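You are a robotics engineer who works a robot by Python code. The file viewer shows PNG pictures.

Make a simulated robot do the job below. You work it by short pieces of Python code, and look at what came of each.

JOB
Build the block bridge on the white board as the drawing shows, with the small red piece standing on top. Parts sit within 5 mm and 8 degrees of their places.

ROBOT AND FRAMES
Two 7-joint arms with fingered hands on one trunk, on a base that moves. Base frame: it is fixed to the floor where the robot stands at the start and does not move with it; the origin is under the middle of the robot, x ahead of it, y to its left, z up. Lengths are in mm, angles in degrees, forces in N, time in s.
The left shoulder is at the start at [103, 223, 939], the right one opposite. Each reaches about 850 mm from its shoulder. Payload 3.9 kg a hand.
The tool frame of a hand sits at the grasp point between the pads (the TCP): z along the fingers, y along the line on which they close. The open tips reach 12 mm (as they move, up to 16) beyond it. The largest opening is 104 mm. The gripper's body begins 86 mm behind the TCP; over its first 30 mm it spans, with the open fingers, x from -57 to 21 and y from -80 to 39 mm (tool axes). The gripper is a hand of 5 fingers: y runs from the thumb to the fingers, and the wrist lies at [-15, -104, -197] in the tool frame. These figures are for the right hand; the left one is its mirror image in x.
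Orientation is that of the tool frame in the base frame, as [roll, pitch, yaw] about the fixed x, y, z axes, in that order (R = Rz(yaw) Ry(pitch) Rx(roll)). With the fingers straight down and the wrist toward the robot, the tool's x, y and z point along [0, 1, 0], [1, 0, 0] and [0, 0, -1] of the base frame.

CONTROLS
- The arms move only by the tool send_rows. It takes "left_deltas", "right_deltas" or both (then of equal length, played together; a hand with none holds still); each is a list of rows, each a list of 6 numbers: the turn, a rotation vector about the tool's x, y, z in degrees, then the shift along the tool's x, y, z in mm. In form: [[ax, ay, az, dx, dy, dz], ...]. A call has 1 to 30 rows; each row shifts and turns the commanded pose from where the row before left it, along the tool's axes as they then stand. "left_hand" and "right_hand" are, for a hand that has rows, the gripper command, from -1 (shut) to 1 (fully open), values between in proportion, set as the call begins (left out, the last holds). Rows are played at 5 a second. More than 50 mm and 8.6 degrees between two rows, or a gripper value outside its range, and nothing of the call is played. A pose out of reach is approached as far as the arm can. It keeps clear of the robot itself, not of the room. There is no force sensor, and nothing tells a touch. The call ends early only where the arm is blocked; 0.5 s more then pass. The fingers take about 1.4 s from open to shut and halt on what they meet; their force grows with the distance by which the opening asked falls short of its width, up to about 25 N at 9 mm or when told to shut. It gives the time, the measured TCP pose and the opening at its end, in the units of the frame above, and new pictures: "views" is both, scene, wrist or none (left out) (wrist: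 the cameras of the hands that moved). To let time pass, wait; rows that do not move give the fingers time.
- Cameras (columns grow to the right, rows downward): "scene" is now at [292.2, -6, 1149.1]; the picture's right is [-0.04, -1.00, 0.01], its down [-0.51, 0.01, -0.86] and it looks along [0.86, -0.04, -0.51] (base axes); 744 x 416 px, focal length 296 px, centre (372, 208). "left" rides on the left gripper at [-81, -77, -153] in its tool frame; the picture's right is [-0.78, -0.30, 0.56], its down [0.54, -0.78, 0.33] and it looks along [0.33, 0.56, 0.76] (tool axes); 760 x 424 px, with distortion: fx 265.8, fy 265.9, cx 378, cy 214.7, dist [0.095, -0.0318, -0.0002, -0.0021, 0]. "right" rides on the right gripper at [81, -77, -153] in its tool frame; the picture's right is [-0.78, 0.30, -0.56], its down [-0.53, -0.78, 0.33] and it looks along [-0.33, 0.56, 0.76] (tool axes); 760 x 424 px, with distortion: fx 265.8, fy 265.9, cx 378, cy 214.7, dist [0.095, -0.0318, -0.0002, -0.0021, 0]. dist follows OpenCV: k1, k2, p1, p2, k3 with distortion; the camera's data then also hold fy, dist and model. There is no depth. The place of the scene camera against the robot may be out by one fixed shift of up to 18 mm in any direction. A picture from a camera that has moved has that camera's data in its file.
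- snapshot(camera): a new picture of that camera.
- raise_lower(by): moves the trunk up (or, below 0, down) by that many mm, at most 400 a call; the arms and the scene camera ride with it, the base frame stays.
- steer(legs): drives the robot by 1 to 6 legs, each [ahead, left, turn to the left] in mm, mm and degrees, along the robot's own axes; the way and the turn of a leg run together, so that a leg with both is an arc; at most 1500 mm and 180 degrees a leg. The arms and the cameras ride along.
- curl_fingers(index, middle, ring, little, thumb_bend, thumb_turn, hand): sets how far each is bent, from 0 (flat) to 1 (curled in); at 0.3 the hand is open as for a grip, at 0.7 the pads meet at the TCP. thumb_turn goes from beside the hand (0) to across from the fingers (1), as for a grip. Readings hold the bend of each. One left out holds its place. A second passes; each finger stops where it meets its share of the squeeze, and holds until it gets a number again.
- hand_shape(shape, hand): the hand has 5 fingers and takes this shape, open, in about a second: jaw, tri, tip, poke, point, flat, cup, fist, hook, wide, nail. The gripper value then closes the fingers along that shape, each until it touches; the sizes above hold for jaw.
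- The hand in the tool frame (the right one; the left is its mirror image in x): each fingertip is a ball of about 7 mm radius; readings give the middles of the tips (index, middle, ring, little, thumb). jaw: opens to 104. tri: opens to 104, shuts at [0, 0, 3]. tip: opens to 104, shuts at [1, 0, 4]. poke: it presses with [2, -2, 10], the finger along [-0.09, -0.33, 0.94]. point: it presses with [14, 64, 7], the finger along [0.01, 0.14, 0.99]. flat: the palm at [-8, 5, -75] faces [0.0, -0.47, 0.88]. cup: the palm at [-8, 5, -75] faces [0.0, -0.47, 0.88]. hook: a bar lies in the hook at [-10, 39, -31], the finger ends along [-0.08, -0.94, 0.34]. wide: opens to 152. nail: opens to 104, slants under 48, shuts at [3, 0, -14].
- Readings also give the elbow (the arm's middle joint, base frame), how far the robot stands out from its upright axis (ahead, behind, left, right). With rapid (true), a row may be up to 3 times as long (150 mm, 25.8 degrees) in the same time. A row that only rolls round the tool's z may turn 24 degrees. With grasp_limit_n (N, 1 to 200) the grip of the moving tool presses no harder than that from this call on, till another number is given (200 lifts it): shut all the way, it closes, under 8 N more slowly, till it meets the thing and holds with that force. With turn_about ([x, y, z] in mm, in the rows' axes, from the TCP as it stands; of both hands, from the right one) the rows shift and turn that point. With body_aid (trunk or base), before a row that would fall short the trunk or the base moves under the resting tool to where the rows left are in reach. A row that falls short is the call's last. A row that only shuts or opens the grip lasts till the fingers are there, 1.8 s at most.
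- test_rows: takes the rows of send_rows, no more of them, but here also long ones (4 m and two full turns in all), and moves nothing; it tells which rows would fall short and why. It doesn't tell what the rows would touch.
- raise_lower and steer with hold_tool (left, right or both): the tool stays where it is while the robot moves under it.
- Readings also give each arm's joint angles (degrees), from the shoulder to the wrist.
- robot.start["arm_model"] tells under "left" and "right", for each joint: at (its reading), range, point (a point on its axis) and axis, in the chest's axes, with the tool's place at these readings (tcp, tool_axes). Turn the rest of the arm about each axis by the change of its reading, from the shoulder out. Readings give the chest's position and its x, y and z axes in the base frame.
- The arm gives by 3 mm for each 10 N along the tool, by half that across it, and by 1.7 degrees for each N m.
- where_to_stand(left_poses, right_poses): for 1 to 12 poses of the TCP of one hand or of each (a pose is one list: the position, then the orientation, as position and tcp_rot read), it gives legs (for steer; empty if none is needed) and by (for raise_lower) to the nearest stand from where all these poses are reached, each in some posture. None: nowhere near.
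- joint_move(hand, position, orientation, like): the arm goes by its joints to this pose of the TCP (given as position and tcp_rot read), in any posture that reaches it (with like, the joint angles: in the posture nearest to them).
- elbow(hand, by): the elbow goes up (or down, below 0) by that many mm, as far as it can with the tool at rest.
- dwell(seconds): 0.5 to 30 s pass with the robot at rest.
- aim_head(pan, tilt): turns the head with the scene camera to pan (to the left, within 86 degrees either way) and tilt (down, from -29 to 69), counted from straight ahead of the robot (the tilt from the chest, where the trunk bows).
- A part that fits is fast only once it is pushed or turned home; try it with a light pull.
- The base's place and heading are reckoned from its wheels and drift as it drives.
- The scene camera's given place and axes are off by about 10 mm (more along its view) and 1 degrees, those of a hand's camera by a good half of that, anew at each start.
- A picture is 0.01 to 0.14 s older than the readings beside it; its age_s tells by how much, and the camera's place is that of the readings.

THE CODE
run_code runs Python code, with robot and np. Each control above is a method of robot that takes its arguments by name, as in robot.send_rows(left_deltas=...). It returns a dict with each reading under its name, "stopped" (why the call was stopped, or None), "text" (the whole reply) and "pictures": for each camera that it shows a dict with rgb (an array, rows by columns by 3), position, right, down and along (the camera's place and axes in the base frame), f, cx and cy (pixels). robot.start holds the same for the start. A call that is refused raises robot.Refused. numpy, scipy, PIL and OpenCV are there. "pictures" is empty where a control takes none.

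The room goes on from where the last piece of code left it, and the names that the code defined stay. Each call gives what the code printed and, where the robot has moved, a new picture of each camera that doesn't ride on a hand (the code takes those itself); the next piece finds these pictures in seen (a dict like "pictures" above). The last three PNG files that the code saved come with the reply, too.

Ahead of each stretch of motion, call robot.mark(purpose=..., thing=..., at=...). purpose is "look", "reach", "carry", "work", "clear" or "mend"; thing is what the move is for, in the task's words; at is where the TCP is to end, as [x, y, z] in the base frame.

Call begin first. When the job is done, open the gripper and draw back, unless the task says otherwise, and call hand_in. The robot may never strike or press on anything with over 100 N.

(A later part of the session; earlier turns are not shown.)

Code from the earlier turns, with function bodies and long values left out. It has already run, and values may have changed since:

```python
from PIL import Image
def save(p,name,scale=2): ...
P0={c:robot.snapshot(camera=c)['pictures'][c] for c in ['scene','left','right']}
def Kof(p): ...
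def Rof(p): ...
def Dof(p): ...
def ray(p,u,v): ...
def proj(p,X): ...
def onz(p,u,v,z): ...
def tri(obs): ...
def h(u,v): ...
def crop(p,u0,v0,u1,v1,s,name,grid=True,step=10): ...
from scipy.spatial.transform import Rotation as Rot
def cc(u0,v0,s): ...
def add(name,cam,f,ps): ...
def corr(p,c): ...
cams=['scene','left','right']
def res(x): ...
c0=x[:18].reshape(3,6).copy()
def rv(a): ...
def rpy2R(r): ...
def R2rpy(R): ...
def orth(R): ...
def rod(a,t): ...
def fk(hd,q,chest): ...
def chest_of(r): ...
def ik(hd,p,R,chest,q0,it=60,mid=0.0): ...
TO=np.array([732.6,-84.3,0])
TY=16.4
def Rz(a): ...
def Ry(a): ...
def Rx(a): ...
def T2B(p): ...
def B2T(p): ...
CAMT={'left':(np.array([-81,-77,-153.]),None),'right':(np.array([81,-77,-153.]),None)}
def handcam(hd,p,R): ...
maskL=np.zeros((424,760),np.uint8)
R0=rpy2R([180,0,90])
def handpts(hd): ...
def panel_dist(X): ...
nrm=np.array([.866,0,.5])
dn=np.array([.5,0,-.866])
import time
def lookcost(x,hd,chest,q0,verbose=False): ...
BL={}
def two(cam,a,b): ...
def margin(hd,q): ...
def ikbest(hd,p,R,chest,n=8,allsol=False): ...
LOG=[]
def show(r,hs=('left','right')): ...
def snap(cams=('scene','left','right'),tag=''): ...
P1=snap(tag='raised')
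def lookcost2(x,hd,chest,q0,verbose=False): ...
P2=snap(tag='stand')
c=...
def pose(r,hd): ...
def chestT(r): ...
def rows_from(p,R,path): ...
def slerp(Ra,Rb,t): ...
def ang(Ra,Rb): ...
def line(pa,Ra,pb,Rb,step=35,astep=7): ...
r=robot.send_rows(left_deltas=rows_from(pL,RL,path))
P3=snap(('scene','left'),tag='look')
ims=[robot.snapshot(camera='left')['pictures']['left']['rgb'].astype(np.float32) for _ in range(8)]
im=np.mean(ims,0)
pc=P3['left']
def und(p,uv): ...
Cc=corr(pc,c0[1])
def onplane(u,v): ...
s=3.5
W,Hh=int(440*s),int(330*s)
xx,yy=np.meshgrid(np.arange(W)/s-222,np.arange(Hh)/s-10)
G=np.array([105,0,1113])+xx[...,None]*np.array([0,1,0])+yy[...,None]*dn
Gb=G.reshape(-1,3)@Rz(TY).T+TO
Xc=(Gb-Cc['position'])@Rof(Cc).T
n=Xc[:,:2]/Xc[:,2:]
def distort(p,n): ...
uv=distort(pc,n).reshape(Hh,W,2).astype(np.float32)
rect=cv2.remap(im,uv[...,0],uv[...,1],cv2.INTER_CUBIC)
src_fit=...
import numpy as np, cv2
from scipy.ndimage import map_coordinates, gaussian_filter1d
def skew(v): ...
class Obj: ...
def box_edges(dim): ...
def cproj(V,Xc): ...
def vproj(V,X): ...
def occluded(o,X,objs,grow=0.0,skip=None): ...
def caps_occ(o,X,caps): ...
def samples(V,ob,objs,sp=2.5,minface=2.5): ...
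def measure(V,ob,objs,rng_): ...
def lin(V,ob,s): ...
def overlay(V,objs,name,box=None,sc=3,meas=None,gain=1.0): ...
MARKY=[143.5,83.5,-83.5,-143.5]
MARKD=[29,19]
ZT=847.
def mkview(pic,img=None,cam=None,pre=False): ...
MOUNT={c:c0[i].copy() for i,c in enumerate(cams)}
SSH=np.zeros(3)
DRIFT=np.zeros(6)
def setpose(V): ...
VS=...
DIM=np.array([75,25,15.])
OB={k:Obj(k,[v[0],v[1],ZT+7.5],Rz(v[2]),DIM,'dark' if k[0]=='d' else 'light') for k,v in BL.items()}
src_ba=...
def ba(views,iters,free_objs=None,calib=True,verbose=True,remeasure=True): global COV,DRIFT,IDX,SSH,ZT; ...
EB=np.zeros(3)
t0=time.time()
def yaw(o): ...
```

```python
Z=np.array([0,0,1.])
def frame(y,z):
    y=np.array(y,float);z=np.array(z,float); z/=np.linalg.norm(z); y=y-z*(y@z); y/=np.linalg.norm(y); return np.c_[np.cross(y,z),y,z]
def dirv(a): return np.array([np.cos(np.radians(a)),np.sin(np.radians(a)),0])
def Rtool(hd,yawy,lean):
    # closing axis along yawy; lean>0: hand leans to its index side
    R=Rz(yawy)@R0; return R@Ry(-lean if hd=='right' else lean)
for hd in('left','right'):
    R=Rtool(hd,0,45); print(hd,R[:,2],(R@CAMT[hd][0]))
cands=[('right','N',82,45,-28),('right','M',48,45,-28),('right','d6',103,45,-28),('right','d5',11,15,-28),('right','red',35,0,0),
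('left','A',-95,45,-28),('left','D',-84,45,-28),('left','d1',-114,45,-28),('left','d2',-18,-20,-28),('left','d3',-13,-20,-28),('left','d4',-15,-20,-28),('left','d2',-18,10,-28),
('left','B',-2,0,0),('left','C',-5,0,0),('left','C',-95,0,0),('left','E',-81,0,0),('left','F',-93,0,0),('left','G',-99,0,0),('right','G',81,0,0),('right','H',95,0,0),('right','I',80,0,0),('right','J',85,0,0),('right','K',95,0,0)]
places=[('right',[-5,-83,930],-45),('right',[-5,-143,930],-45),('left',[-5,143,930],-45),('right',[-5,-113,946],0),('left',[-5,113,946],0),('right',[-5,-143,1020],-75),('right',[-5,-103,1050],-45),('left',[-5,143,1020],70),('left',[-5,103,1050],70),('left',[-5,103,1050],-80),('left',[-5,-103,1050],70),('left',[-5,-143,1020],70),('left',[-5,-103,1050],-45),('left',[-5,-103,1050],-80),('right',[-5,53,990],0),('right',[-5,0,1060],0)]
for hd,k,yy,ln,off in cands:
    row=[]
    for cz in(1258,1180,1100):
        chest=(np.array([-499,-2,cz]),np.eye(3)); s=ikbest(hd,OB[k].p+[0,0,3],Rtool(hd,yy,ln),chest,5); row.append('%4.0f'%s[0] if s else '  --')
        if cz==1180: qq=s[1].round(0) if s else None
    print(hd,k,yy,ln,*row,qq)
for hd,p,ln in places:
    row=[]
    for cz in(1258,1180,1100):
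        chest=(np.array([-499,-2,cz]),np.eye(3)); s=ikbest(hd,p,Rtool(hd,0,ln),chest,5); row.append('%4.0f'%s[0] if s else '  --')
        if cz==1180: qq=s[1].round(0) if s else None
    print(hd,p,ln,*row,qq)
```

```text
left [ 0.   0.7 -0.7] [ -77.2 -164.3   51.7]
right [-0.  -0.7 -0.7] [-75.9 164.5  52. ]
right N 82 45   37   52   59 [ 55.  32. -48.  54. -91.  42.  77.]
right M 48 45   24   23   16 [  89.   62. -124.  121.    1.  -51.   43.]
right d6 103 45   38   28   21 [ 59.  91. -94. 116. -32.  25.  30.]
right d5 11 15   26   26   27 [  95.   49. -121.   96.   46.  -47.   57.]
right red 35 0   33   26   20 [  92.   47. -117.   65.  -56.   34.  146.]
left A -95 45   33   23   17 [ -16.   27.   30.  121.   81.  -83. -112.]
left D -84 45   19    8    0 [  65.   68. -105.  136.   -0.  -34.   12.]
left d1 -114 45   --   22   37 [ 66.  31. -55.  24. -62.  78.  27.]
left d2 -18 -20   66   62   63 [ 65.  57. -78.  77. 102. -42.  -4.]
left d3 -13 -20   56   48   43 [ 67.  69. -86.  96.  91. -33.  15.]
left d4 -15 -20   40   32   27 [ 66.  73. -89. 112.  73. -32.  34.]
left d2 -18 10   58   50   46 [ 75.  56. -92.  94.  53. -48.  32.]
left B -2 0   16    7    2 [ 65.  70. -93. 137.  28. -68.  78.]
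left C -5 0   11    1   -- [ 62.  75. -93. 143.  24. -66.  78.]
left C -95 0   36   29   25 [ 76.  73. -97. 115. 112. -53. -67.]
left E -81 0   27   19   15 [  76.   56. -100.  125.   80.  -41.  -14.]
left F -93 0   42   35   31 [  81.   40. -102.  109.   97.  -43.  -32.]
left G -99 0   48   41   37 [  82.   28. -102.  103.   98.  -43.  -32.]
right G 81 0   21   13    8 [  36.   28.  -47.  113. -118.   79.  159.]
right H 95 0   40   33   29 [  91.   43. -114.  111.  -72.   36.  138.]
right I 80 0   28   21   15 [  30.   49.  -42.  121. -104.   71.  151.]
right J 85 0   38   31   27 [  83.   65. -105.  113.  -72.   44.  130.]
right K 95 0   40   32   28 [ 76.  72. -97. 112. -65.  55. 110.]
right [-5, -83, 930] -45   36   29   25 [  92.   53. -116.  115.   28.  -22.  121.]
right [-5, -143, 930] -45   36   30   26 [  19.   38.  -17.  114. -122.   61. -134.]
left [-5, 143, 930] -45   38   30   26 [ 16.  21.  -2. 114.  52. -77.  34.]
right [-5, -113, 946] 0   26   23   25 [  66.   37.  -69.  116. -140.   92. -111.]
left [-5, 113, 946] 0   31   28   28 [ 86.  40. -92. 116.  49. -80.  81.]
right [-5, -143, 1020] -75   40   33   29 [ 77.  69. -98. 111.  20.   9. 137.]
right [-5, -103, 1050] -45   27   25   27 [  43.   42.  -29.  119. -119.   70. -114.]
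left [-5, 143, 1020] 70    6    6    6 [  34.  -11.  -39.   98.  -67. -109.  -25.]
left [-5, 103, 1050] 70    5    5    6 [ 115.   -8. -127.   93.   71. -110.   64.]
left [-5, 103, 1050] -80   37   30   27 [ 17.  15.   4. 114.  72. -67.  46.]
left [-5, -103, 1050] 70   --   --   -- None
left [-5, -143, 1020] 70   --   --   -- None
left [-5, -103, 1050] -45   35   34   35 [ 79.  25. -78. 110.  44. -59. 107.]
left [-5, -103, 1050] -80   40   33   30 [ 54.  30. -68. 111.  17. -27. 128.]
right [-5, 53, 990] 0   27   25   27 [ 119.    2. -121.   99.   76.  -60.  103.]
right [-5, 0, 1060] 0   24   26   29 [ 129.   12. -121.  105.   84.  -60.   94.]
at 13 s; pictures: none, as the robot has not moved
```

```python
src_mv=r'''
def lerpP(a,b,t): return (a[0]+(b[0]-a[0])*t,slerp(a[1],b[1],t))
def dense(W):
    W=[(np.array(p,float),R) for p,R in W]; out=[W[0]]
    if len(W)==2: return out+[lerpP(W[0],W[1],t) for t in np.linspace(0,1,81)[1:]]
    M=[lerpP(W[i],W[i+1],.5) for i in range(len(W)-1)]
    out+=[lerpP(W[0],M[0],t) for t in np.linspace(0,1,21)[1:]]
    for i in range(1,len(W)-1):
        out+=[lerpP(lerpP(M[i-1],W[i],t),lerpP(W[i],M[i],t),t) for t in np.linspace(0,1,41)[1:]]
    out+=[lerpP(M[-1],W[-1],t) for t in np.linspace(0,1,21)[1:]]
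    return out
def timed(W,v=38,w=7.5,v0=10,v1=5,n=None):
    D=dense(W); ds=np.array([max(np.linalg.norm(b[0]-a[0]),ang(a[1],b[1])*v/w,1e-6) for a,b in zip(D,D[1:])])
    s=np.r_[0,np.cumsum(ds)]; sm=(s[1:]+s[:-1])/2
    vv=np.minimum(v,np.minimum(np.sqrt(v0**2*0.5+16*sm),np.sqrt(v1**2*0.5+9*(s[-1]-sm))))
    t=np.r_[0,np.cumsum(ds/vv)]; N=max(1,int(np.ceil(t[-1])),n or 0); out=[]
    for tt in np.arange(1,N+1)/N*t[-1]:
        i=min(np.searchsorted(t,tt-1e-9)-1,len(D)-2); i=max(i,0); out.append(lerpP(D[i],D[i+1],min(1,(tt-t[i])/(t[i+1]-t[i]))))
    return out
def plan(hd,W,**k): return timed([CMD[hd]]+list(W),**k)
def test(hd,path):
    t=robot.test_rows(**{hd+'_deltas':rows_from(*CMD[hd],path)}); return t['text'].split('\n')[0] if 'every row' in t['text'] else t['text']
def gval(o): return float(np.clip(o/104*2-1,-1,1))
def play(paths,grip={},blend=0.3,quiet=False,**kw):
    global r
    n=max(len(p) for p in paths.values()); args=dict(kw)
    for hd,p in paths.items():
        rows=rows_from(*CMD[hd],p); rows+=[[0.]*6]*(n-len(rows)); args[hd+'_deltas']=rows
        if hd in grip: args[hd+'_hand']=grip[hd]
    r=robot.send_rows(**args)
    if r['stopped']: print('STOPPED',r['stopped'])
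    for hd,p in paths.items():
        pm,Rm=pose(r,hd); pc,Rc=p[-1]; e=pm-pc; er=Rot.from_matrix(Rm@Rc.T).as_rotvec()
        LOG.append((hd,pc,e,np.degrees(er)))
        bl=1 if (r['stopped'] or np.linalg.norm(e)>6) else blend
        CMD[hd]=(pc+bl*e,rv(bl*er)@Rc)
        if not quiet: print(hd,'rows',len(p),'at',pm,'err',e,np.degrees(er),'open',r[hd+'_opening'],'q',np.round(r[hd+'_joint angles']).astype(int).tolist(),'t',r['time_s'])
    return r
def mark(purpose,thing,p): robot.mark(purpose=purpose,thing=thing,at=[float(round(v,1)) for v in T2B(p)])
'''
exec(src_mv)
CMD={hd:pose(r,hd) for hd in('left','right')}
W=[([20,130,1260],slerp(CMD['left'][1],R0,0.35)),([-80,220,1220],Rtool('left',-10,10)),([-140,310,1080],Rtool('left',-80,35)),([-156,324,1010],Rtool('left',-95,45))]
pathL=plan('left',W,v=42,w=8.3); print(len(pathL),test('left',pathL))
for p,R in pathL[:12]:
    H=handpts('left'); Wd=p+H[:,:3]@R.T; print(p,'panel %.0f wall %.0f'%((panel_dist(Wd+[5,0,-3])-H[:,3]).min(),(280-Wd[:,0]-H[:,3]).min()))
print(CMD['right'][0])
pathR=plan('right',[([0,-300,1300],Rtool('right',30,15)),([20,-280,1130],Rtool('right',82,45))],n=len(pathL)); print(len(pathR),test('right',pathR))
```

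```text
29 every row is in reach
[  67.9  108.7 1209.6] panel 41 wall 55
[  61.6  111.5 1216.2] panel 49 wall 66
[  52.7  115.4 1225.6] panel 60 wall 83
[  41.3  120.7 1237.1] panel 75 wall 107
[  28.1  128.4 1244.9] panel 88 wall 136
[  15.2  137.5 1248.1] panel 96 wall 166
[   2.5  147.2 1248.3] panel 103 wall 196
[  -9.9  157.5 1246.3] panel 108 wall 206
[ -22.2  168.1 1242.9] panel 112 wall 217
[ -34.3  179.  1238.1] panel 117 wall 230
[ -45.9  189.8 1232.1] panel 121 wall 243
[ -56.7  200.5 1224.6] panel 124 wall 257
[ -49.9 -240.9 1462. ]
29 right hand would fall short: row 12, 13, 14, 15, 16, 17, 18, 20, 22, 23 (row 12: joint 7 at its end (1 is at the shoulder); short by 15.0 mm and 4.0 degrees; another posture of the arm reaches the last pose; with body_aid the robot looks for a place from which the rows are in reach)
right fingertips at the last pose, as now bent (base frame): [[818.0, -290.0, 1124.0], [831.0, -287.0, 1135.0], [840.0, -286.0, 1150.0], [837.0, -288.0, 1174.0], [839.0, -405.0, 1129.0]]
at 13 s; pictures: scene
```

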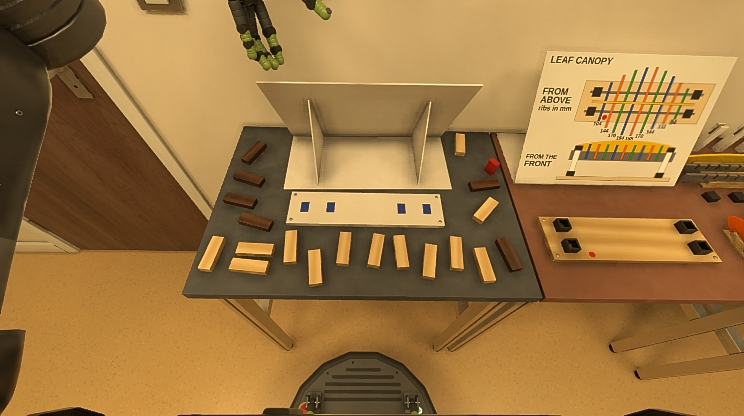

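```python
mark('reach','light block for a left foot',pathL[-1][0])
r=play({'left':pathL})
ch=chestT(r); q0=np.array(r['right_joint angles'])
for tp,Rt in[([-20,-270,1200],Rtool('right',70,40))]:
    sols=ikbest('right',tp,Rt,ch,16,True)
    for m,q in sols: print(round(m),q.round(0))
    qs=[q for m,q in sols if q[5]<0 and q[4]>0]
    for q1 in qs[:2]:
        print(q1)
        for t in np.linspace(0,1,9):
            p,R,Pj,A=fk('right',q0+(q1-q0)*t,ch); print('  ',p,Pj[3],Pj[5])
```

```text
left rows 29 at [-156.9  323.9 1009.7] err [-0.9 -0.1 -0.3] [-0.3 -0.1  0.3] open 103.9 q [107, 112, -124, 130, 117, -36, -114] t 19.8
20 [ 123.   76. -106.  124.  -94.   50.  151.]
20 [ 118.   76. -100.  124.  -95.   51.  150.]
20 [100.  76. -80. 124. -96.  56. 150.]
20 [ 93.  76. -73. 124. -97.  57. 150.]
20 [-13. 123.  17. 124. -80.  23. 148.]
20 [ 90.  75. -69. 124. -97.  59. 149.]
20 [ 89.  75. -68. 124. -98.  59. 149.]
20 [  69.   71.  -44.  124. -100.   66.  148.]
20 [  56.   64.  -27.  124. -104.   75.  146.]
20 [  54.   63.  -25.  124. -104.   77.  146.]
17 [  46.   43.   -4.  124. -114.   98.  138.]
at 20 s; pictures: scene
```

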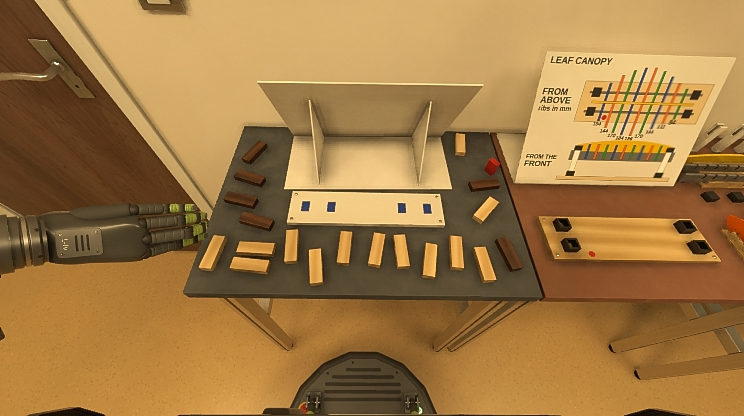

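```python
tp=np.array([-20,-270,1200.]);Rt=Rtool('right',70,40)
q1,e1,e2=ik('right',tp,Rt,ch,[95,75,-73,124,83,-57,-31]); print(q1,e1)
for t in np.linspace(0,1,11):
    p,R,Pj,A=fk('right',q0+(q1-q0)*t,ch); print('  ',p,Pj[3],Pj[5])
```

```text
[ 94.2  75.6 -73.7 124.   83.  -57.3 -30.3] 0.0004525559166396185
   [ -55.  -239.7 1464.2] [-263.3 -423.2 1430.3] [-160.4 -255.4 1660.8]
   [ -62.9 -164.8 1451.4] [-263.5 -439.  1410.5] [-148.1 -266.6 1631.4]
   [ -93.9 -103.1 1467.7] [-266.2 -454.1 1390.8] [-138.4 -277.  1601. ]
   [-124.1  -70.8 1511.8] [-271.2 -468.3 1371.6] [-131.6 -286.6 1570. ]
   [-129.6  -73.6 1567.7] [-278.6 -481.5 1353.1] [-127.6 -295.3 1538.6]
   [ -98.5 -106.  1608.9] [-288.2 -493.8 1335.7] [-126.5 -303.2 1507.1]
   [ -38.3 -154.5 1608.9] [-299.9 -505.1 1319.6] [-128.4 -310.1 1475.9]
   [  26.9 -203.4 1553.6] [-313.4 -515.3 1305.1] [-133.2 -316.2 1445.4]
   [  65.3 -240.7 1448.6] [-328.7 -524.5 1292.3] [-140.8 -321.3 1415.8]
   [  52.  -261.7 1318.9] [-345.4 -532.5 1281.4] [-151.1 -325.4 1387.5]
   [ -20. -270. 1200.] [-363.4 -539.3 1272.7] [-164.  -328.6 1360.7]
at 20 s; pictures: none, as the robot has not moved
```

```python
mark('reach','light block for a right foot',tp)
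try:
    r=robot.joint_move(hand='right',position=[float(v) for v in T2B(tp)],orientation=[float(v) for v in R2rpy(Rz(TY)@Rt)],like=[float(v) for v in q1]); show(r)
except robot.Refused as e: print('refused',e)
```

```text
stopped None t 24.9 base [277.8, -219.7, 16.6] chest [251.2, -230.5, 1258.2] [0.959, 0.285, -0.001] trunk [-373.0, 19.0] out [504.0, 318.0, 604.0, 606.0] head [0.0, 54.9]
left [489.7, 179.8, 1009.6] [179.5, -45.2, 12.0] open 103.9 q [107.5, 111.8, -124.2, 130.2, 116.8, -37.0, -113.9] elb [44.8, 264.0, 1215.6]
right [790.1, -348.0, 1199.7] [179.9, 40.2, 176.4] open 103.6 q [93.4, 75.6, -72.4, 124.2, 83.0, -57.7, -30.3] elb [540.1, -704.7, 1269.7]
at 25 s; pictures: scene
```

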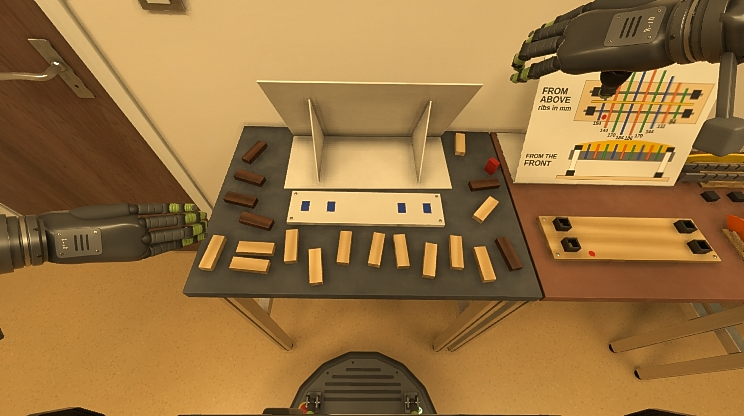

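```python
def grab(c,tag='',n=3):
    rs=[robot.snapshot(camera=c) for _ in range(n)]; p=rs[-1]['pictures'][c]; p['cam']=c; p['tag']=tag; p['r']={k:v for k,v in rs[-1].items() if k!='pictures'}
    V=mkview(p,np.mean([x['pictures'][c]['rgb'].astype(np.float32) for x in rs],0)); V['objs']=list(OB.values()); setpose(V); return V
Va=[grab(c,'jaw') for c in('left','right')]
r=robot.raise_lower(by=-60); show(r)
for hd in('left','right'):
    r=robot.hand_shape(shape='tip',hand=hd); print(hd,r[hd+'_opening'],r[hd+'_bend'],r[hd+'_fingertips'])
CMD={hd:pose(r,hd) for hd in('left','right')}
Vb=[grab(c,'tip') for c in cams]
for V,n in zip(Vb,'abc'): Image.fromarray(cv2.resize(V['img'].astype(np.uint8),None,fx=2,fy=2,interpolation=cv2.INTER_CUBIC)).save(n+'.png')
print(Vb[0]['p'])
```

```text
stopped None t 26.2 base [277.8, -219.7, 16.6] chest [257.8, -227.6, 1197.8] [0.958, 0.284, -0.024] trunk [-313.0, 79.0] out [504.0, 361.0, 605.0, 605.0] head [0.0, 54.9]
left [490.6, 180.0, 952.3] [179.5, -45.2, 12.0] open 103.9 q [83.9, 109.2, -105.9, 131.3, 128.8, -29.0, -124.0] elb [59.4, 273.4, 1203.5]
right [790.9, -348.8, 1141.5] [179.9, 40.2, 176.4] open 103.6 q [67.5, 71.1, -39.8, 125.2, 79.9, -67.9, -31.7] elb [555.9, -690.2, 1164.0]
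left 97.8 [0.31, 0.92, 0.93, 0.93, 0.33, 0.97] [[-0.4, 57.7, 2.7], [9.0, -3.8, -45.7], [24.9, -6.9, -53.1], [36.3, -8.7, -56.0], [-0.7, -59.4, 1.7]]
right 102.1 [0.31, 0.92, 0.92, 0.93, 0.33, 0.97] [[-0.4, 56.7, 3.0], [-8.9, -2.4, -45.3], [-24.7, -7.0, -48.9], [-37.5, -8.5, -56.3], [-0.1, -58.9, 1.8]]
[-394.1   -1.1 1371.7]
at 28 s; pictures: scene, a.png, b.png, c.png
```

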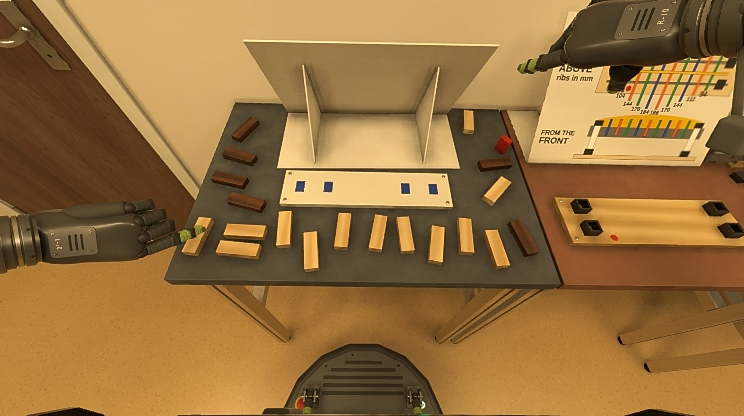

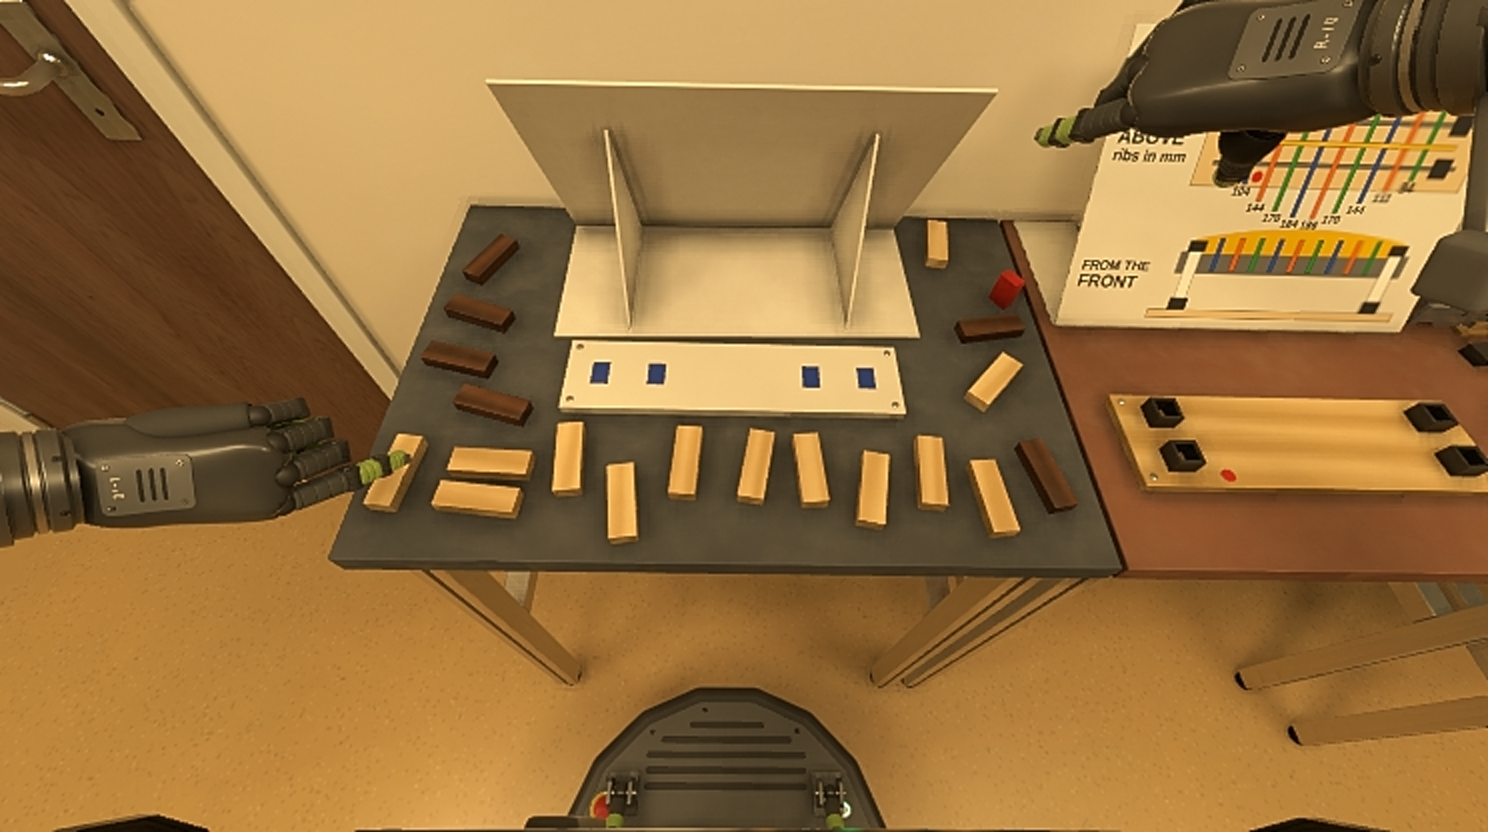

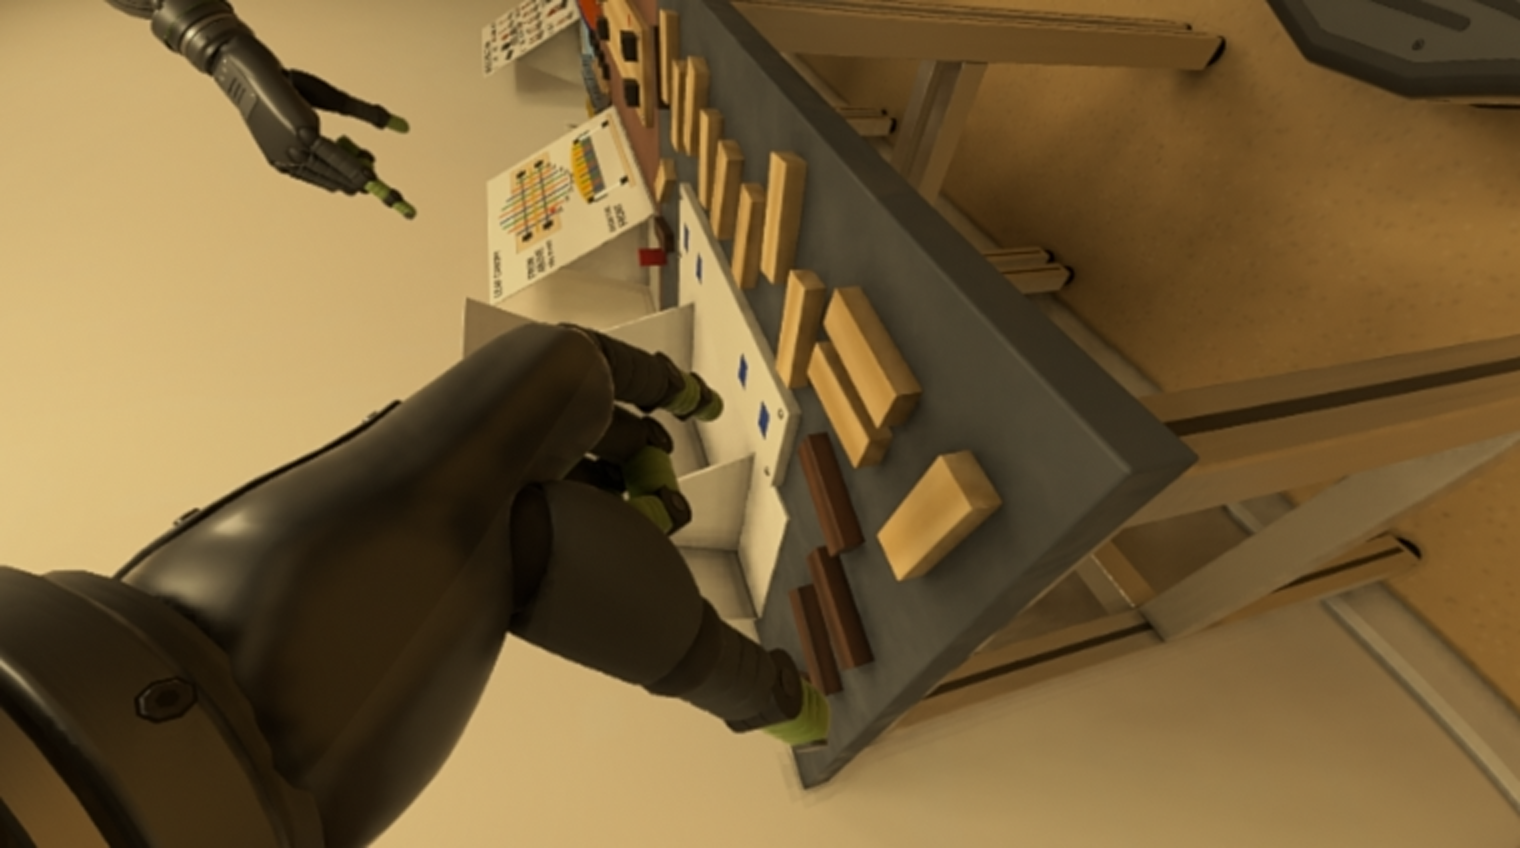

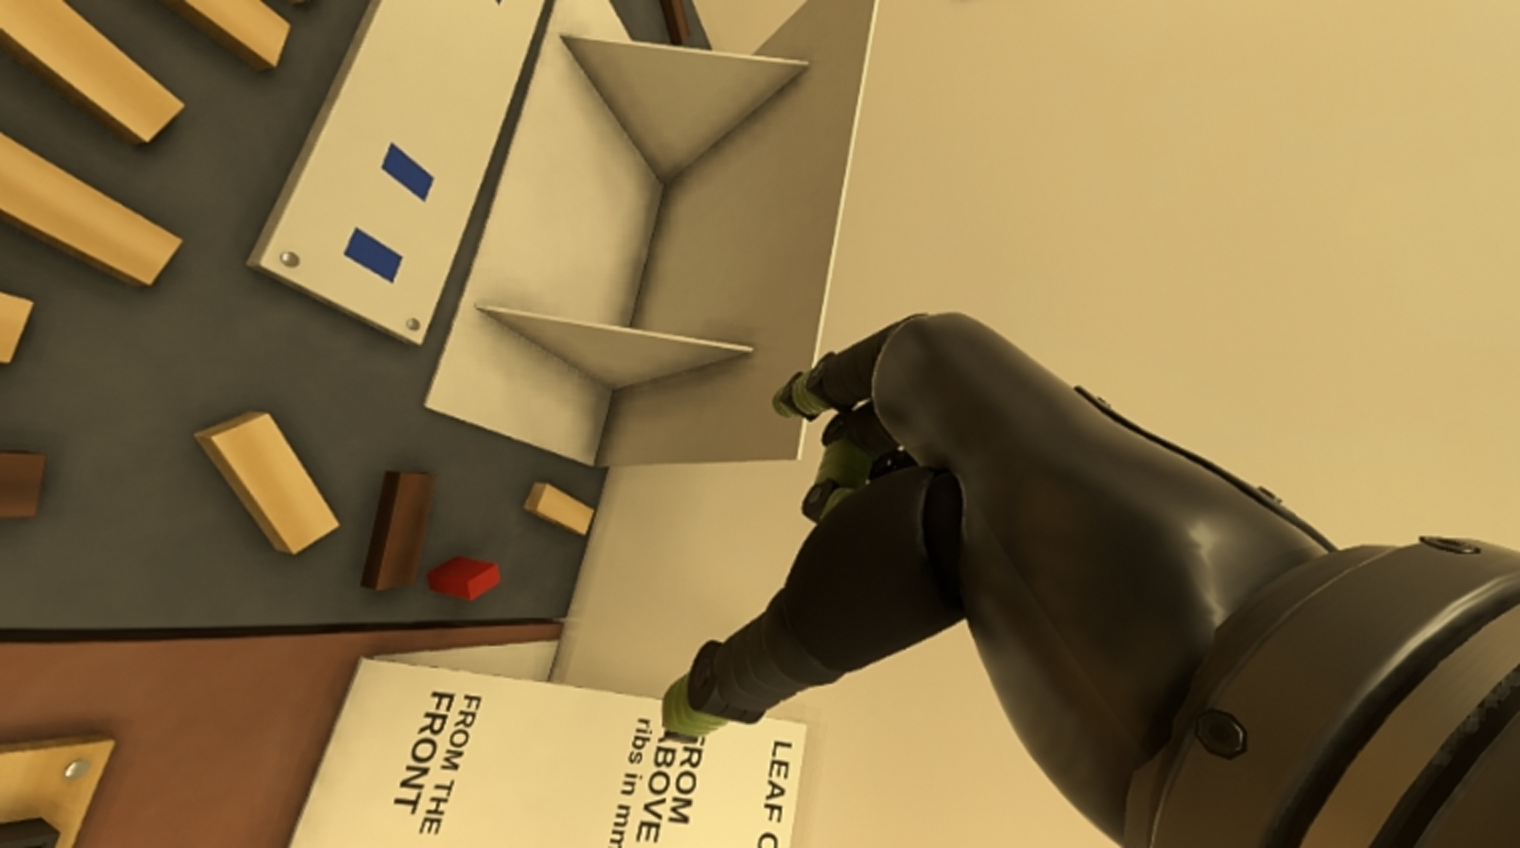

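```python
src_h=r'''
def hand_spheres(hd,tips=None,opening=40):
    sx=1 if hd=='right' else -1
    if tips is None: ti=np.array([0,opening/2+7,6.]); tt=np.array([0,-opening/2-7,6.])
    else: ti=np.array(tips[0],float)*[sx,1,1]; tt=np.array(tips[4],float)*[sx,1,1]
    S=[]
    mcp=np.array([10,16,-78.]); d=ti-mcp; L=np.linalg.norm(d); bul=np.sqrt(max(0,47.5**2-(L/2)**2))*0.85; nn=np.array([0,d[2],-d[1]])/L
    for t in np.linspace(0,1,12): S.append([*(mcp+d*t+nn*bul*np.sin(np.pi*t)**0.9),12.5-5.3*t])
    cm=np.array([0,-42,-105.]); d=tt-cm; L=np.linalg.norm(d); nn=np.array([0,-d[2],d[1]])/L; bul=max(0,112-L)*0.5+5
    for t in np.linspace(0,1,13): S.append([*(cm+d*t+nn*bul*np.sin(np.pi*t)),max(7.5,22-19*t) if t>0.3 else 21])
    for x,dz in[(-9,0),(-27,-3),(-44,-12)]:
        for y,z in[(18,-80),(26,-60),(30,-40),(15,-33),(2,-33),(-5,-48)]: S.append([x,y,z+dz*(z>-70),10.5 if z>-70 else 13])
    for x in(0,-18,-36):
        for y,z in[(0,-88),(-20,-100),(-40,-112)]: S.append([x,y,z,22])
    S+=[[-15,-62,-130,36],[-15,-80,-155,40],[-15,-104,-197,50],[81,-77,-153,18],[92,-88,-168,26],[60,-90,-175,15],[30,-95,-180,15]]
    S=np.array(S,float); S[:,0]*=sx; return S
def world_spheres(rd,hd):
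    p,R=pose(rd,hd); S=hand_spheres(hd,rd[hd+'_fingertips']); W=np.c_[p+S[:,:3]@R.T,S[:,3]]
    wr=p+R@np.array([-15 if hd=='right' else 15,-104,-197]); el=B2T(rd[hd+'_elbow'])
    return W,np.array([[*(wr+(el-wr)*t),52] for t in np.linspace(0,1,8)])
bodyL=np.zeros((424,760),np.uint8)
cv2.fillPoly(bodyL,[np.array([(0,280),(60,285),(200,198),(265,158),(300,162),(312,200),(300,238),(330,262),(340,300),(300,335),(255,320),(180,424),(0,424)])],255)
def setocc(V):
    rd=V['pic']['r']; C=[]
    for hd in('left','right'):
        W,F=world_spheres(rd,hd)
        if hd==V['cam']: W=W[:43]; W[:,3]+=1.5; C.append(W)
        else: W[:,3]+=4; C+= [W,F]
    V['caps']=np.vstack(C)
    V['mask']=None if V['cam']=='scene' else (bodyL if V['cam']=='left' else bodyL[:,::-1])
def grab(c,tag='',n=3):
    rs=[robot.snapshot(camera=c) for _ in range(n)]; p=rs[-1]['pictures'][c]; p['cam']=c; p['tag']=tag; p['r']={k:v for k,v in rs[-1].items() if k!='pictures'}
    V=mkview(p,np.mean([x['pictures'][c]['rgb'].astype(np.float32) for x in rs],0)); V['objs']=list(OB.values()); setpose(V); setocc(V); return V
def drawsph(V,S,c,box,sc):
    for s in S:
        Xc=(s[:3]-V['p'])@V['R'].T
        if Xc[2]<30: continue
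        u,v=vproj(V,s[:3])[0]; cv2.circle(c,(int((u-box[0]+.5)*sc),int((v-box[1]+.5)*sc)),int(s[3]*V['pic']['f']/Xc[2]*sc),(255,0,255),1)
    return c
'''
exec(src_h)
for V in Vb: setocc(V)
VS+=Va+Vb
ba(VS,[4,3,2,1.5])
print({k:o.p.round(1).tolist() for k,o in OB.items() if k in('A','N','board','red')})
V=Vb[1]; box=(60,0,560,400); c=overlay(V,V['objs'],None,box,3,gain=1.4); c=drawsph(V,world_spheres(V['pic']['r'],'right')[0],c,box,3); c=drawsph(V,world_spheres(V['pic']['r'],'left')[0][:43],c,box,3); Image.fromarray(c).save('a.png')
V=Vb[0]; box=(0,0,744,300); c=overlay(V,V['objs'],None,box,2,gain=1.4)
for hd in('left','right'): c=drawsph(V,world_spheres(V['pic']['r'],hd)[0],c,box,2)
Image.fromarray(c).save('b.png')
V=Vb[2]; box=(0,0,500,424); c=overlay(V,V['objs'],None,box,3,gain=1.4); c=drawsph(V,world_spheres(V['pic']['r'],'right')[0][:43],c,box,3); Image.fromarray(c).save('c.png')
```

```text
Traceback (most recent call last):
  File "code25", line 43, in <module>
    for V in Vb: setocc(V)
                 ~~~~~~^^^
  File "code14", line 5, in pose
    return B2T(r[hd+'_position']),Rz(-TY)@rpy2R(r[hd+'_tcp_rot'])
               ~^^^^^^^^^^^^^^^^
KeyError: 'left_position'
at 28 s; pictures: none, as the robot has not moved
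```

```python
print(Vb[0]['pic']['r'])
def grab(c,tag='',n=3):
    rs=[robot.snapshot(camera=c) for _ in range(n)]; p=rs[-1]['pictures'][c]; p['cam']=c; p['tag']=tag; p['r']={k:v for k,v in r.items() if k!='pictures'}
    V=mkview(p,np.mean([x['pictures'][c]['rgb'].astype(np.float32) for x in rs],0)); V['objs']=list(OB.values()); setpose(V); setocc(V); return V
for V in Vb: V['pic']['r']={k:v for k,v in r.items() if k!='pictures'}; setocc(V)
VS+=Va+Vb
ba(VS,[4,3,2,1.5])
print({k:o.p.round(1).tolist() for k,o in OB.items() if k in('A','N','board','red')})
V=Vb[1]; box=(60,0,560,400); c=overlay(V,V['objs'],None,box,3,gain=1.4); c=drawsph(V,world_spheres(V['pic']['r'],'right')[0],c,box,3); c=drawsph(V,world_spheres(V['pic']['r'],'left')[0][:43],c,box,3); Image.fromarray(c).save('a.png')
V=Vb[0]; box=(0,0,744,300); c=overlay(V,V['objs'],None,box,2,gain=1.4)
for hd in('left','right'): c=drawsph(V,world_spheres(V['pic']['r'],hd)[0],c,box,2)
Image.fromarray(c).save('b.png')
V=Vb[2]; box=(0,0,500,424); c=overlay(V,V['objs'],None,box,3,gain=1.4); c=drawsph(V,world_spheres(V['pic']['r'],'right')[0][:43],c,box,3); Image.fromarray(c).save('c.png')
```

```text
{'stopped': None, 'text': 'taken', 'taken': ''}
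scene [-0.6, -5.67, -5.92, 0.27, -1.51, 0.84] sd [5.26, 2.27, 2.56, 0.08, 0.09, 0.09]
left [7.01, -1.08, -2.51, 0.51, 0.21, 0.06] sd [0.87, 0.61, 0.86, 0.08, 0.06, 0.07]
right [0.22, 4.51, -4.22, 0.55, -0.1, -0.75] sd [0.86, 0.75, 1.02, 0.08, 0.07, 0.08]
SSH [-14.    3.1  -8.3] drift [1.3, 1.84, -0.25, -0.01, 0.01, 0.35] ZT 847.13 +- 1.03 EB [0.03, 0.11, 0.02]
  scene None n 1179 med 0.15 [-0.72, -1.05, 0.14, -0.05, 0.1, -0.06]
  left None n 951 med 0.12 [0.64, 0.25, -0.81, 0.08, -0.01, 0.01]
  right None n 955 med 0.14 [0.82, 0.71, -1.1, 0.04, 0.15, 0.04]
  left raised n 630 med 0.09 [-0.36, 0.36, 0.43, 0.03, -0.04, -0.01]
  right raised n 493 med 0.09 [-0.37, -0.26, -0.02, 0.01, 0.12, -0.07]
  scene stand n 746 med 0.13 [0.08, 0.49, -0.07, 0.03, -0.04, 0.01]
  left stand n 468 med 0.08 [-0.02, -0.32, -0.22, -0.1, -0.01, -0.01]
  right stand n 520 med 0.10 [-0.01, 0.05, 0.16, -0.07, 0.01, 0.05]
  left look n 485 med 0.11 [0.41, -0.41, 0.14, -0.03, -0.0, -0.09]
  left jaw n 1117 med 0.17 [-0.37, -0.23, 0.26, -0.07, 0.0, 0.06]
  right jaw n 518 med 0.29 [0.04, 0.45, 1.14, 0.13, 0.11, 0.02]
  scene tip n 803 med 0.13 [0.21, 0.75, -0.13, 0.02, -0.03, 0.01]
  left tip n 935 med 0.18 [-0.05, 0.03, 0.05, 0.02, 0.06, 0.03]
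  right tip n 440 med 0.36 [-0.29, -0.82, 0.03, 0.15, -0.1, 0.1]
{'A': [-123.9, 320.3, 854.6], 'N': [223.0, -264.3, 854.6], 'board': [-3.2, -2.1, 853.1], 'red': [128.6, -330.3, 867.1]}
at 28 s; pictures: a.png, b.png, c.png
```

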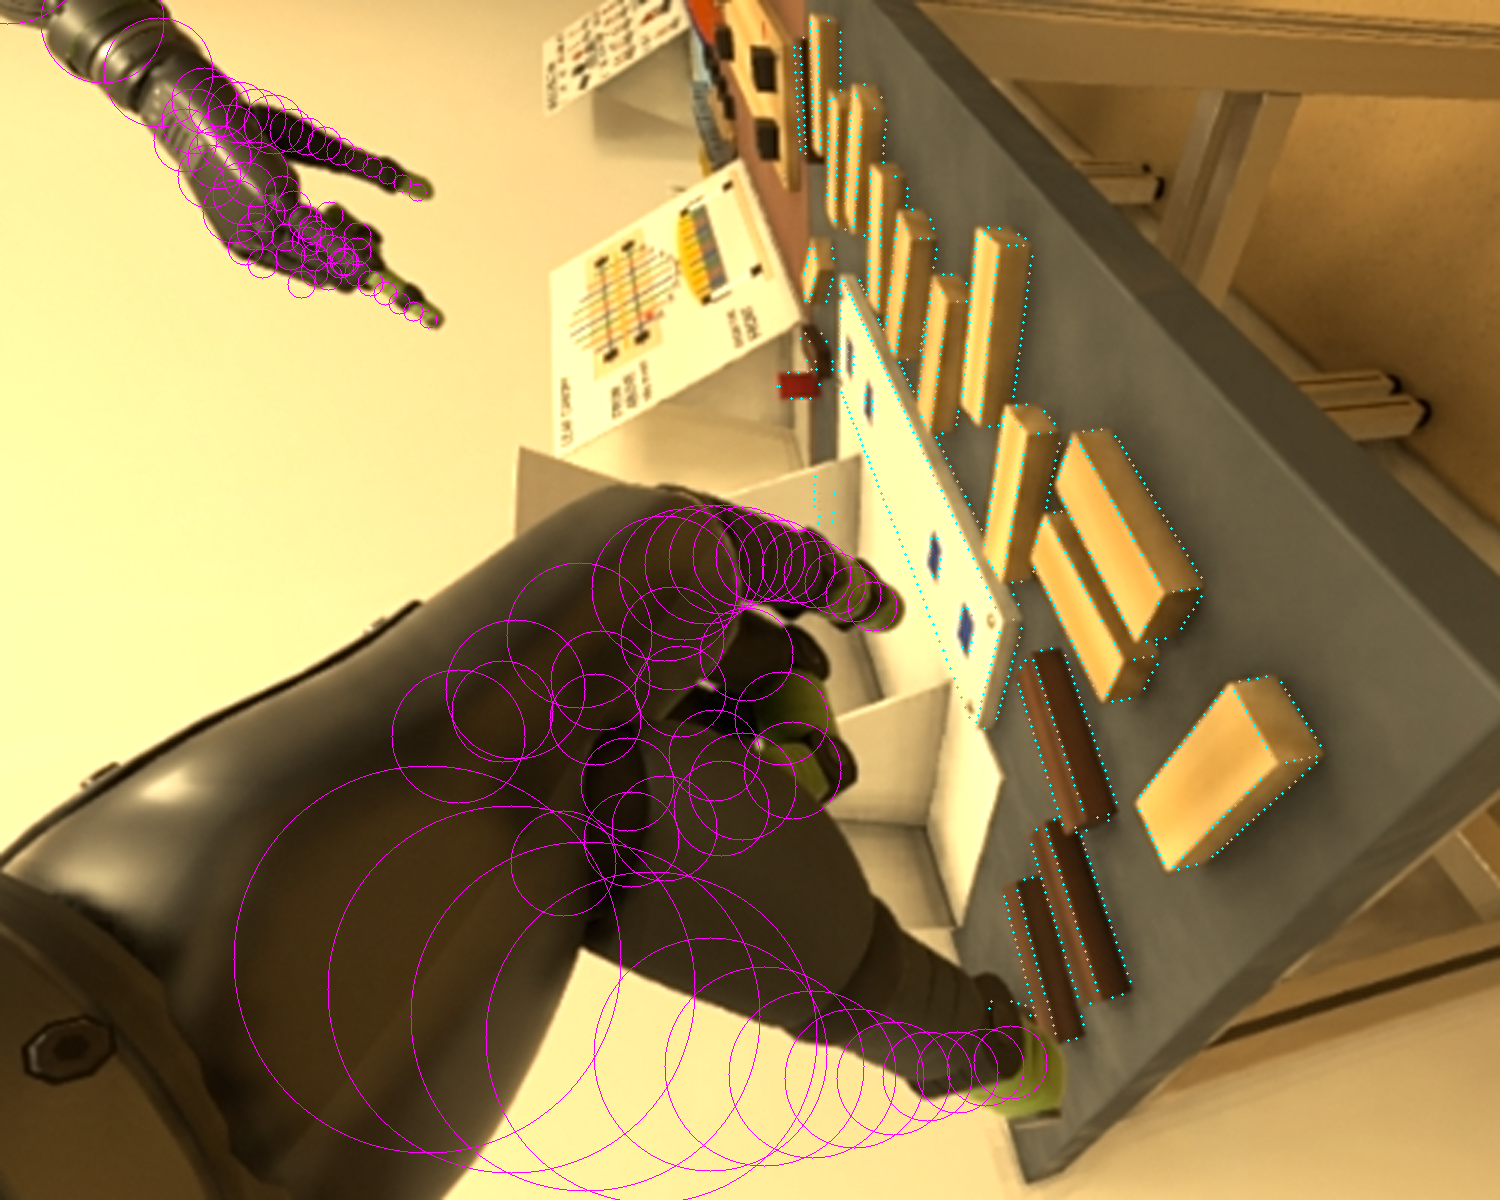

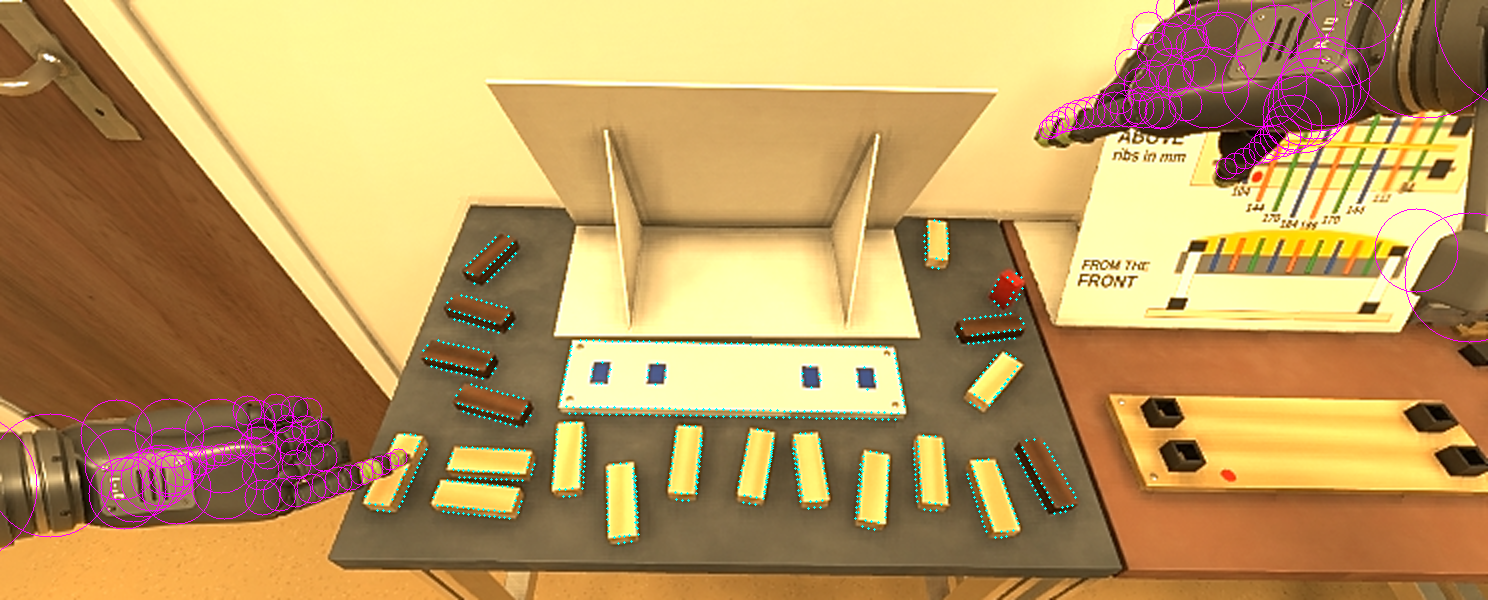

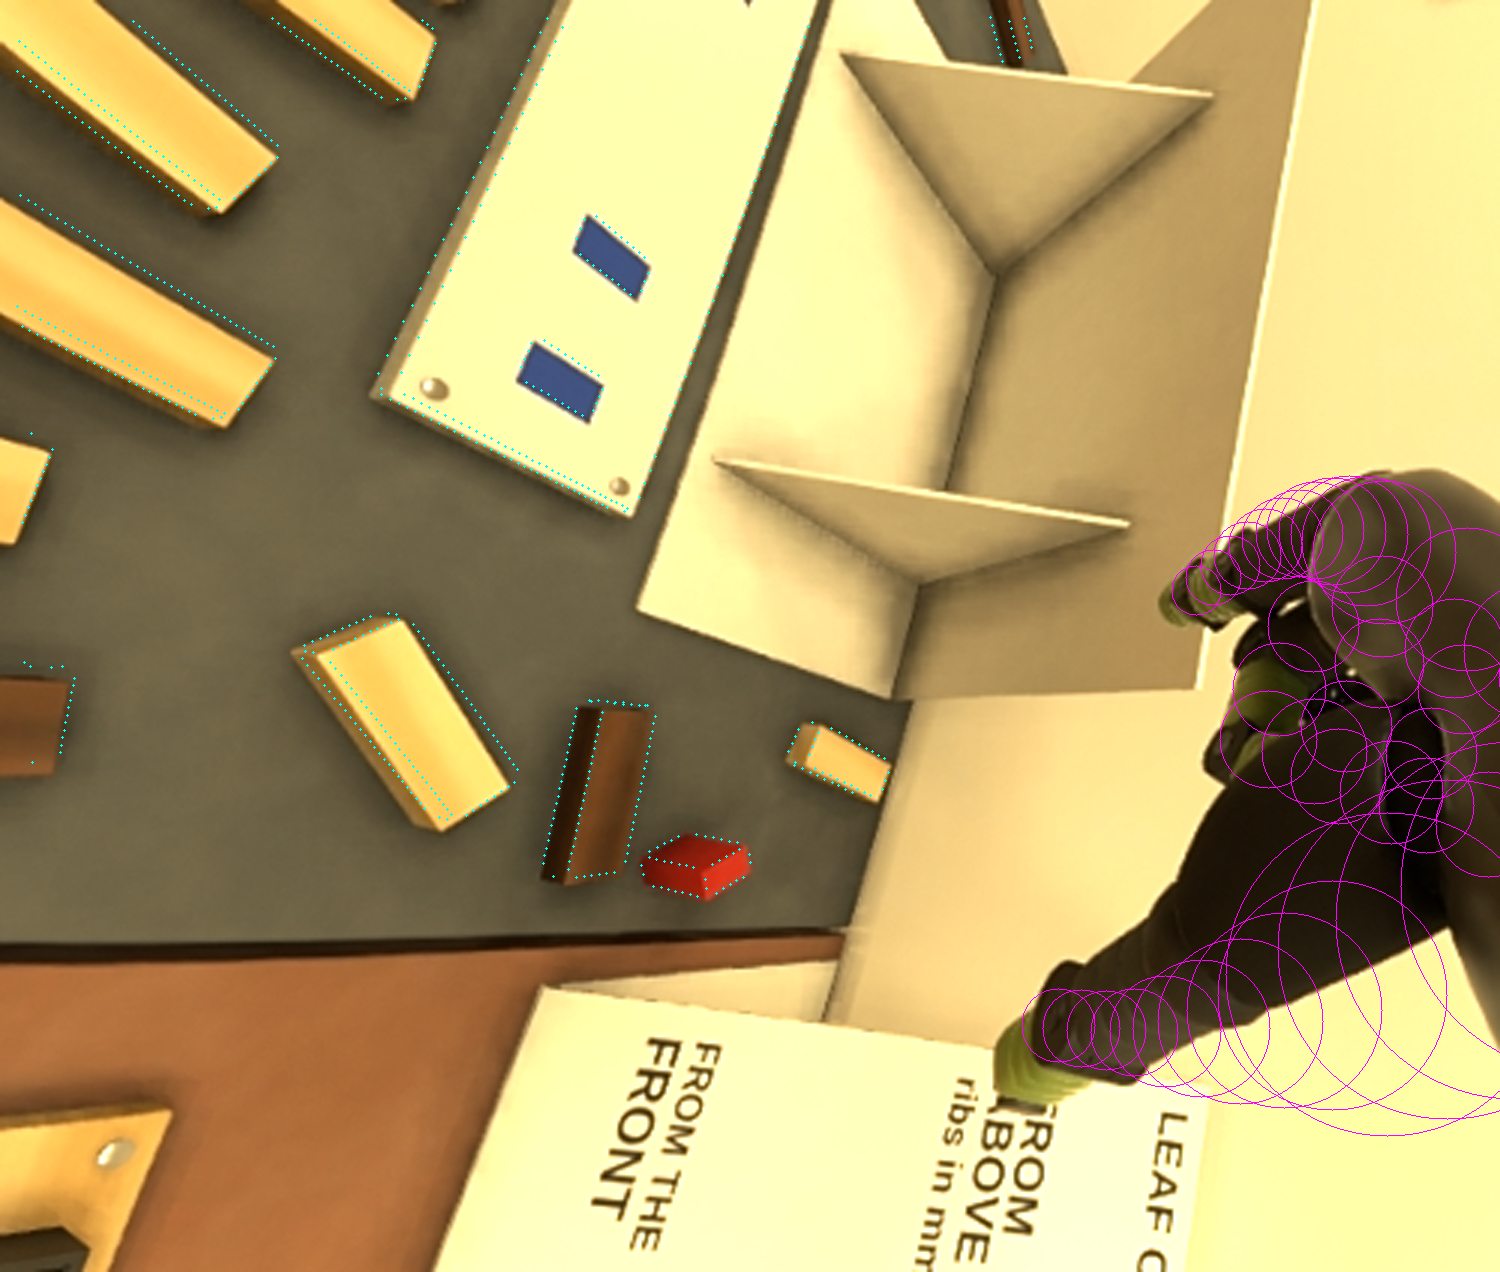

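```python
def align(V,rgs=(9,7,5,3,2),sig=[6,6,6,1.2,1.2,1.2],kinds=('light','board')):
    keep=V['objs']; V['sig']=sig; V['objs']=[o for o in keep if o.kind in kinds or o.kind=='occ']
    ba([V],list(rgs),free_objs=[],calib=False,verbose=False); V['objs']=keep; del V['sig']
for V in (Va[1],Vb[2]):
    best=None
    for dy in(-5,0,5):
      for dx in(-5,0,5):
        V['d']=np.array([dx,dy,0,0,0,0.]); align(V); sc=sum((np.abs(s['r'])<0.4).sum() for o,s in V['meas'] if s is not None)
        if best is None or sc>best[0]: best=(sc,V['d'].copy(),V['n'])
    print(best); V['d']=best[1]
for V in VS: V['sig']=[3,3,3,.6,.6,.6]
ba(VS,[2,2,1.5],verbose=False)
for V in VS: del V['sig']
ba(VS,[1.5],remeasure=False,verbose=False); ba(VS,[2,1.5])
print({k:o.p.round(1).tolist() for k,o in OB.items() if k in('A','N','board','red')})
V=Vb[2]; box=(0,0,500,424); c=overlay(V,V['objs'],None,box,3,gain=1.4); c=drawsph(V,world_spheres(V['pic']['r'],'right')[0][:43],c,box,3); Image.fromarray(c).save('c.png')
```

```text
(np.int64(299), array([-3. ,  9.9, -0.3, -0.8, -0.4, -0.3]), 443)
(np.int64(395), array([-2.8,  9.3,  0.9, -0.8, -0.4, -0.3]), 546)
scene [-0.26, -4.1, -6.34, 0.36, -1.43, 0.99] sd [5.26, 2.26, 2.55, 0.08, 0.09, 0.09]
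left [6.06, -2.5, -2.09, 0.66, 0.16, 0.18] sd [0.85, 0.58, 0.84, 0.08, 0.06, 0.07]
right [1.68, 0.91, -3.14, 0.67, -0.05, -0.46] sd [0.82, 0.7, 0.96, 0.08, 0.07, 0.07]
SSH [-11.2   2.1  -6.3] drift [0.06, 1.56, -0.1, -0.0, -0.0, 0.34] ZT 847.81 +- 1.00 EB [0.04, 0.11, 0.02]
  scene None n 1178 med 0.15 [-0.56, -0.8, 0.09, -0.03, 0.05, -0.03]
  left None n 948 med 0.11 [0.88, 0.2, -0.92, 0.04, -0.02, 0.03]
  right None n 955 med 0.13 [0.02, 0.43, -0.63, 0.07, 0.08, 0.04]
  left raised n 626 med 0.07 [0.03, 0.42, 0.52, 0.01, -0.07, 0.01]
  right raised n 493 med 0.09 [-0.36, -0.23, 0.37, 0.03, 0.03, -0.07]
  scene stand n 743 med 0.13 [0.09, 0.37, -0.02, 0.01, -0.02, 0.0]
  left stand n 472 med 0.07 [-0.13, -0.3, -0.36, -0.09, -0.0, 0.02]
  right stand n 520 med 0.08 [-0.22, -0.25, 0.72, -0.01, 0.01, 0.06]
  left look n 482 med 0.08 [0.4, -0.71, 0.47, -0.12, -0.0, -0.03]
  left jaw n 1114 med 0.17 [-0.45, -0.18, 0.21, -0.07, -0.04, 0.03]
  right jaw n 584 med 0.13 [0.02, 0.38, -0.55, 0.05, -0.02, 0.01]
  scene tip n 804 med 0.13 [0.14, 0.57, -0.12, -0.0, -0.01, 0.0]
  left tip n 938 med 0.18 [-0.18, 0.0, 0.05, 0.03, 0.01, -0.0]
  right tip n 699 med 0.13 [0.33, 0.1, 0.17, 0.05, -0.07, 0.02]
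{'A': [-124.5, 319.3, 855.3], 'N': [224.0, -264.0, 855.3], 'board': [-3.0, -2.8, 853.8], 'red': [129.6, -329.2, 867.8]}
at 28 s; pictures: c.png
```

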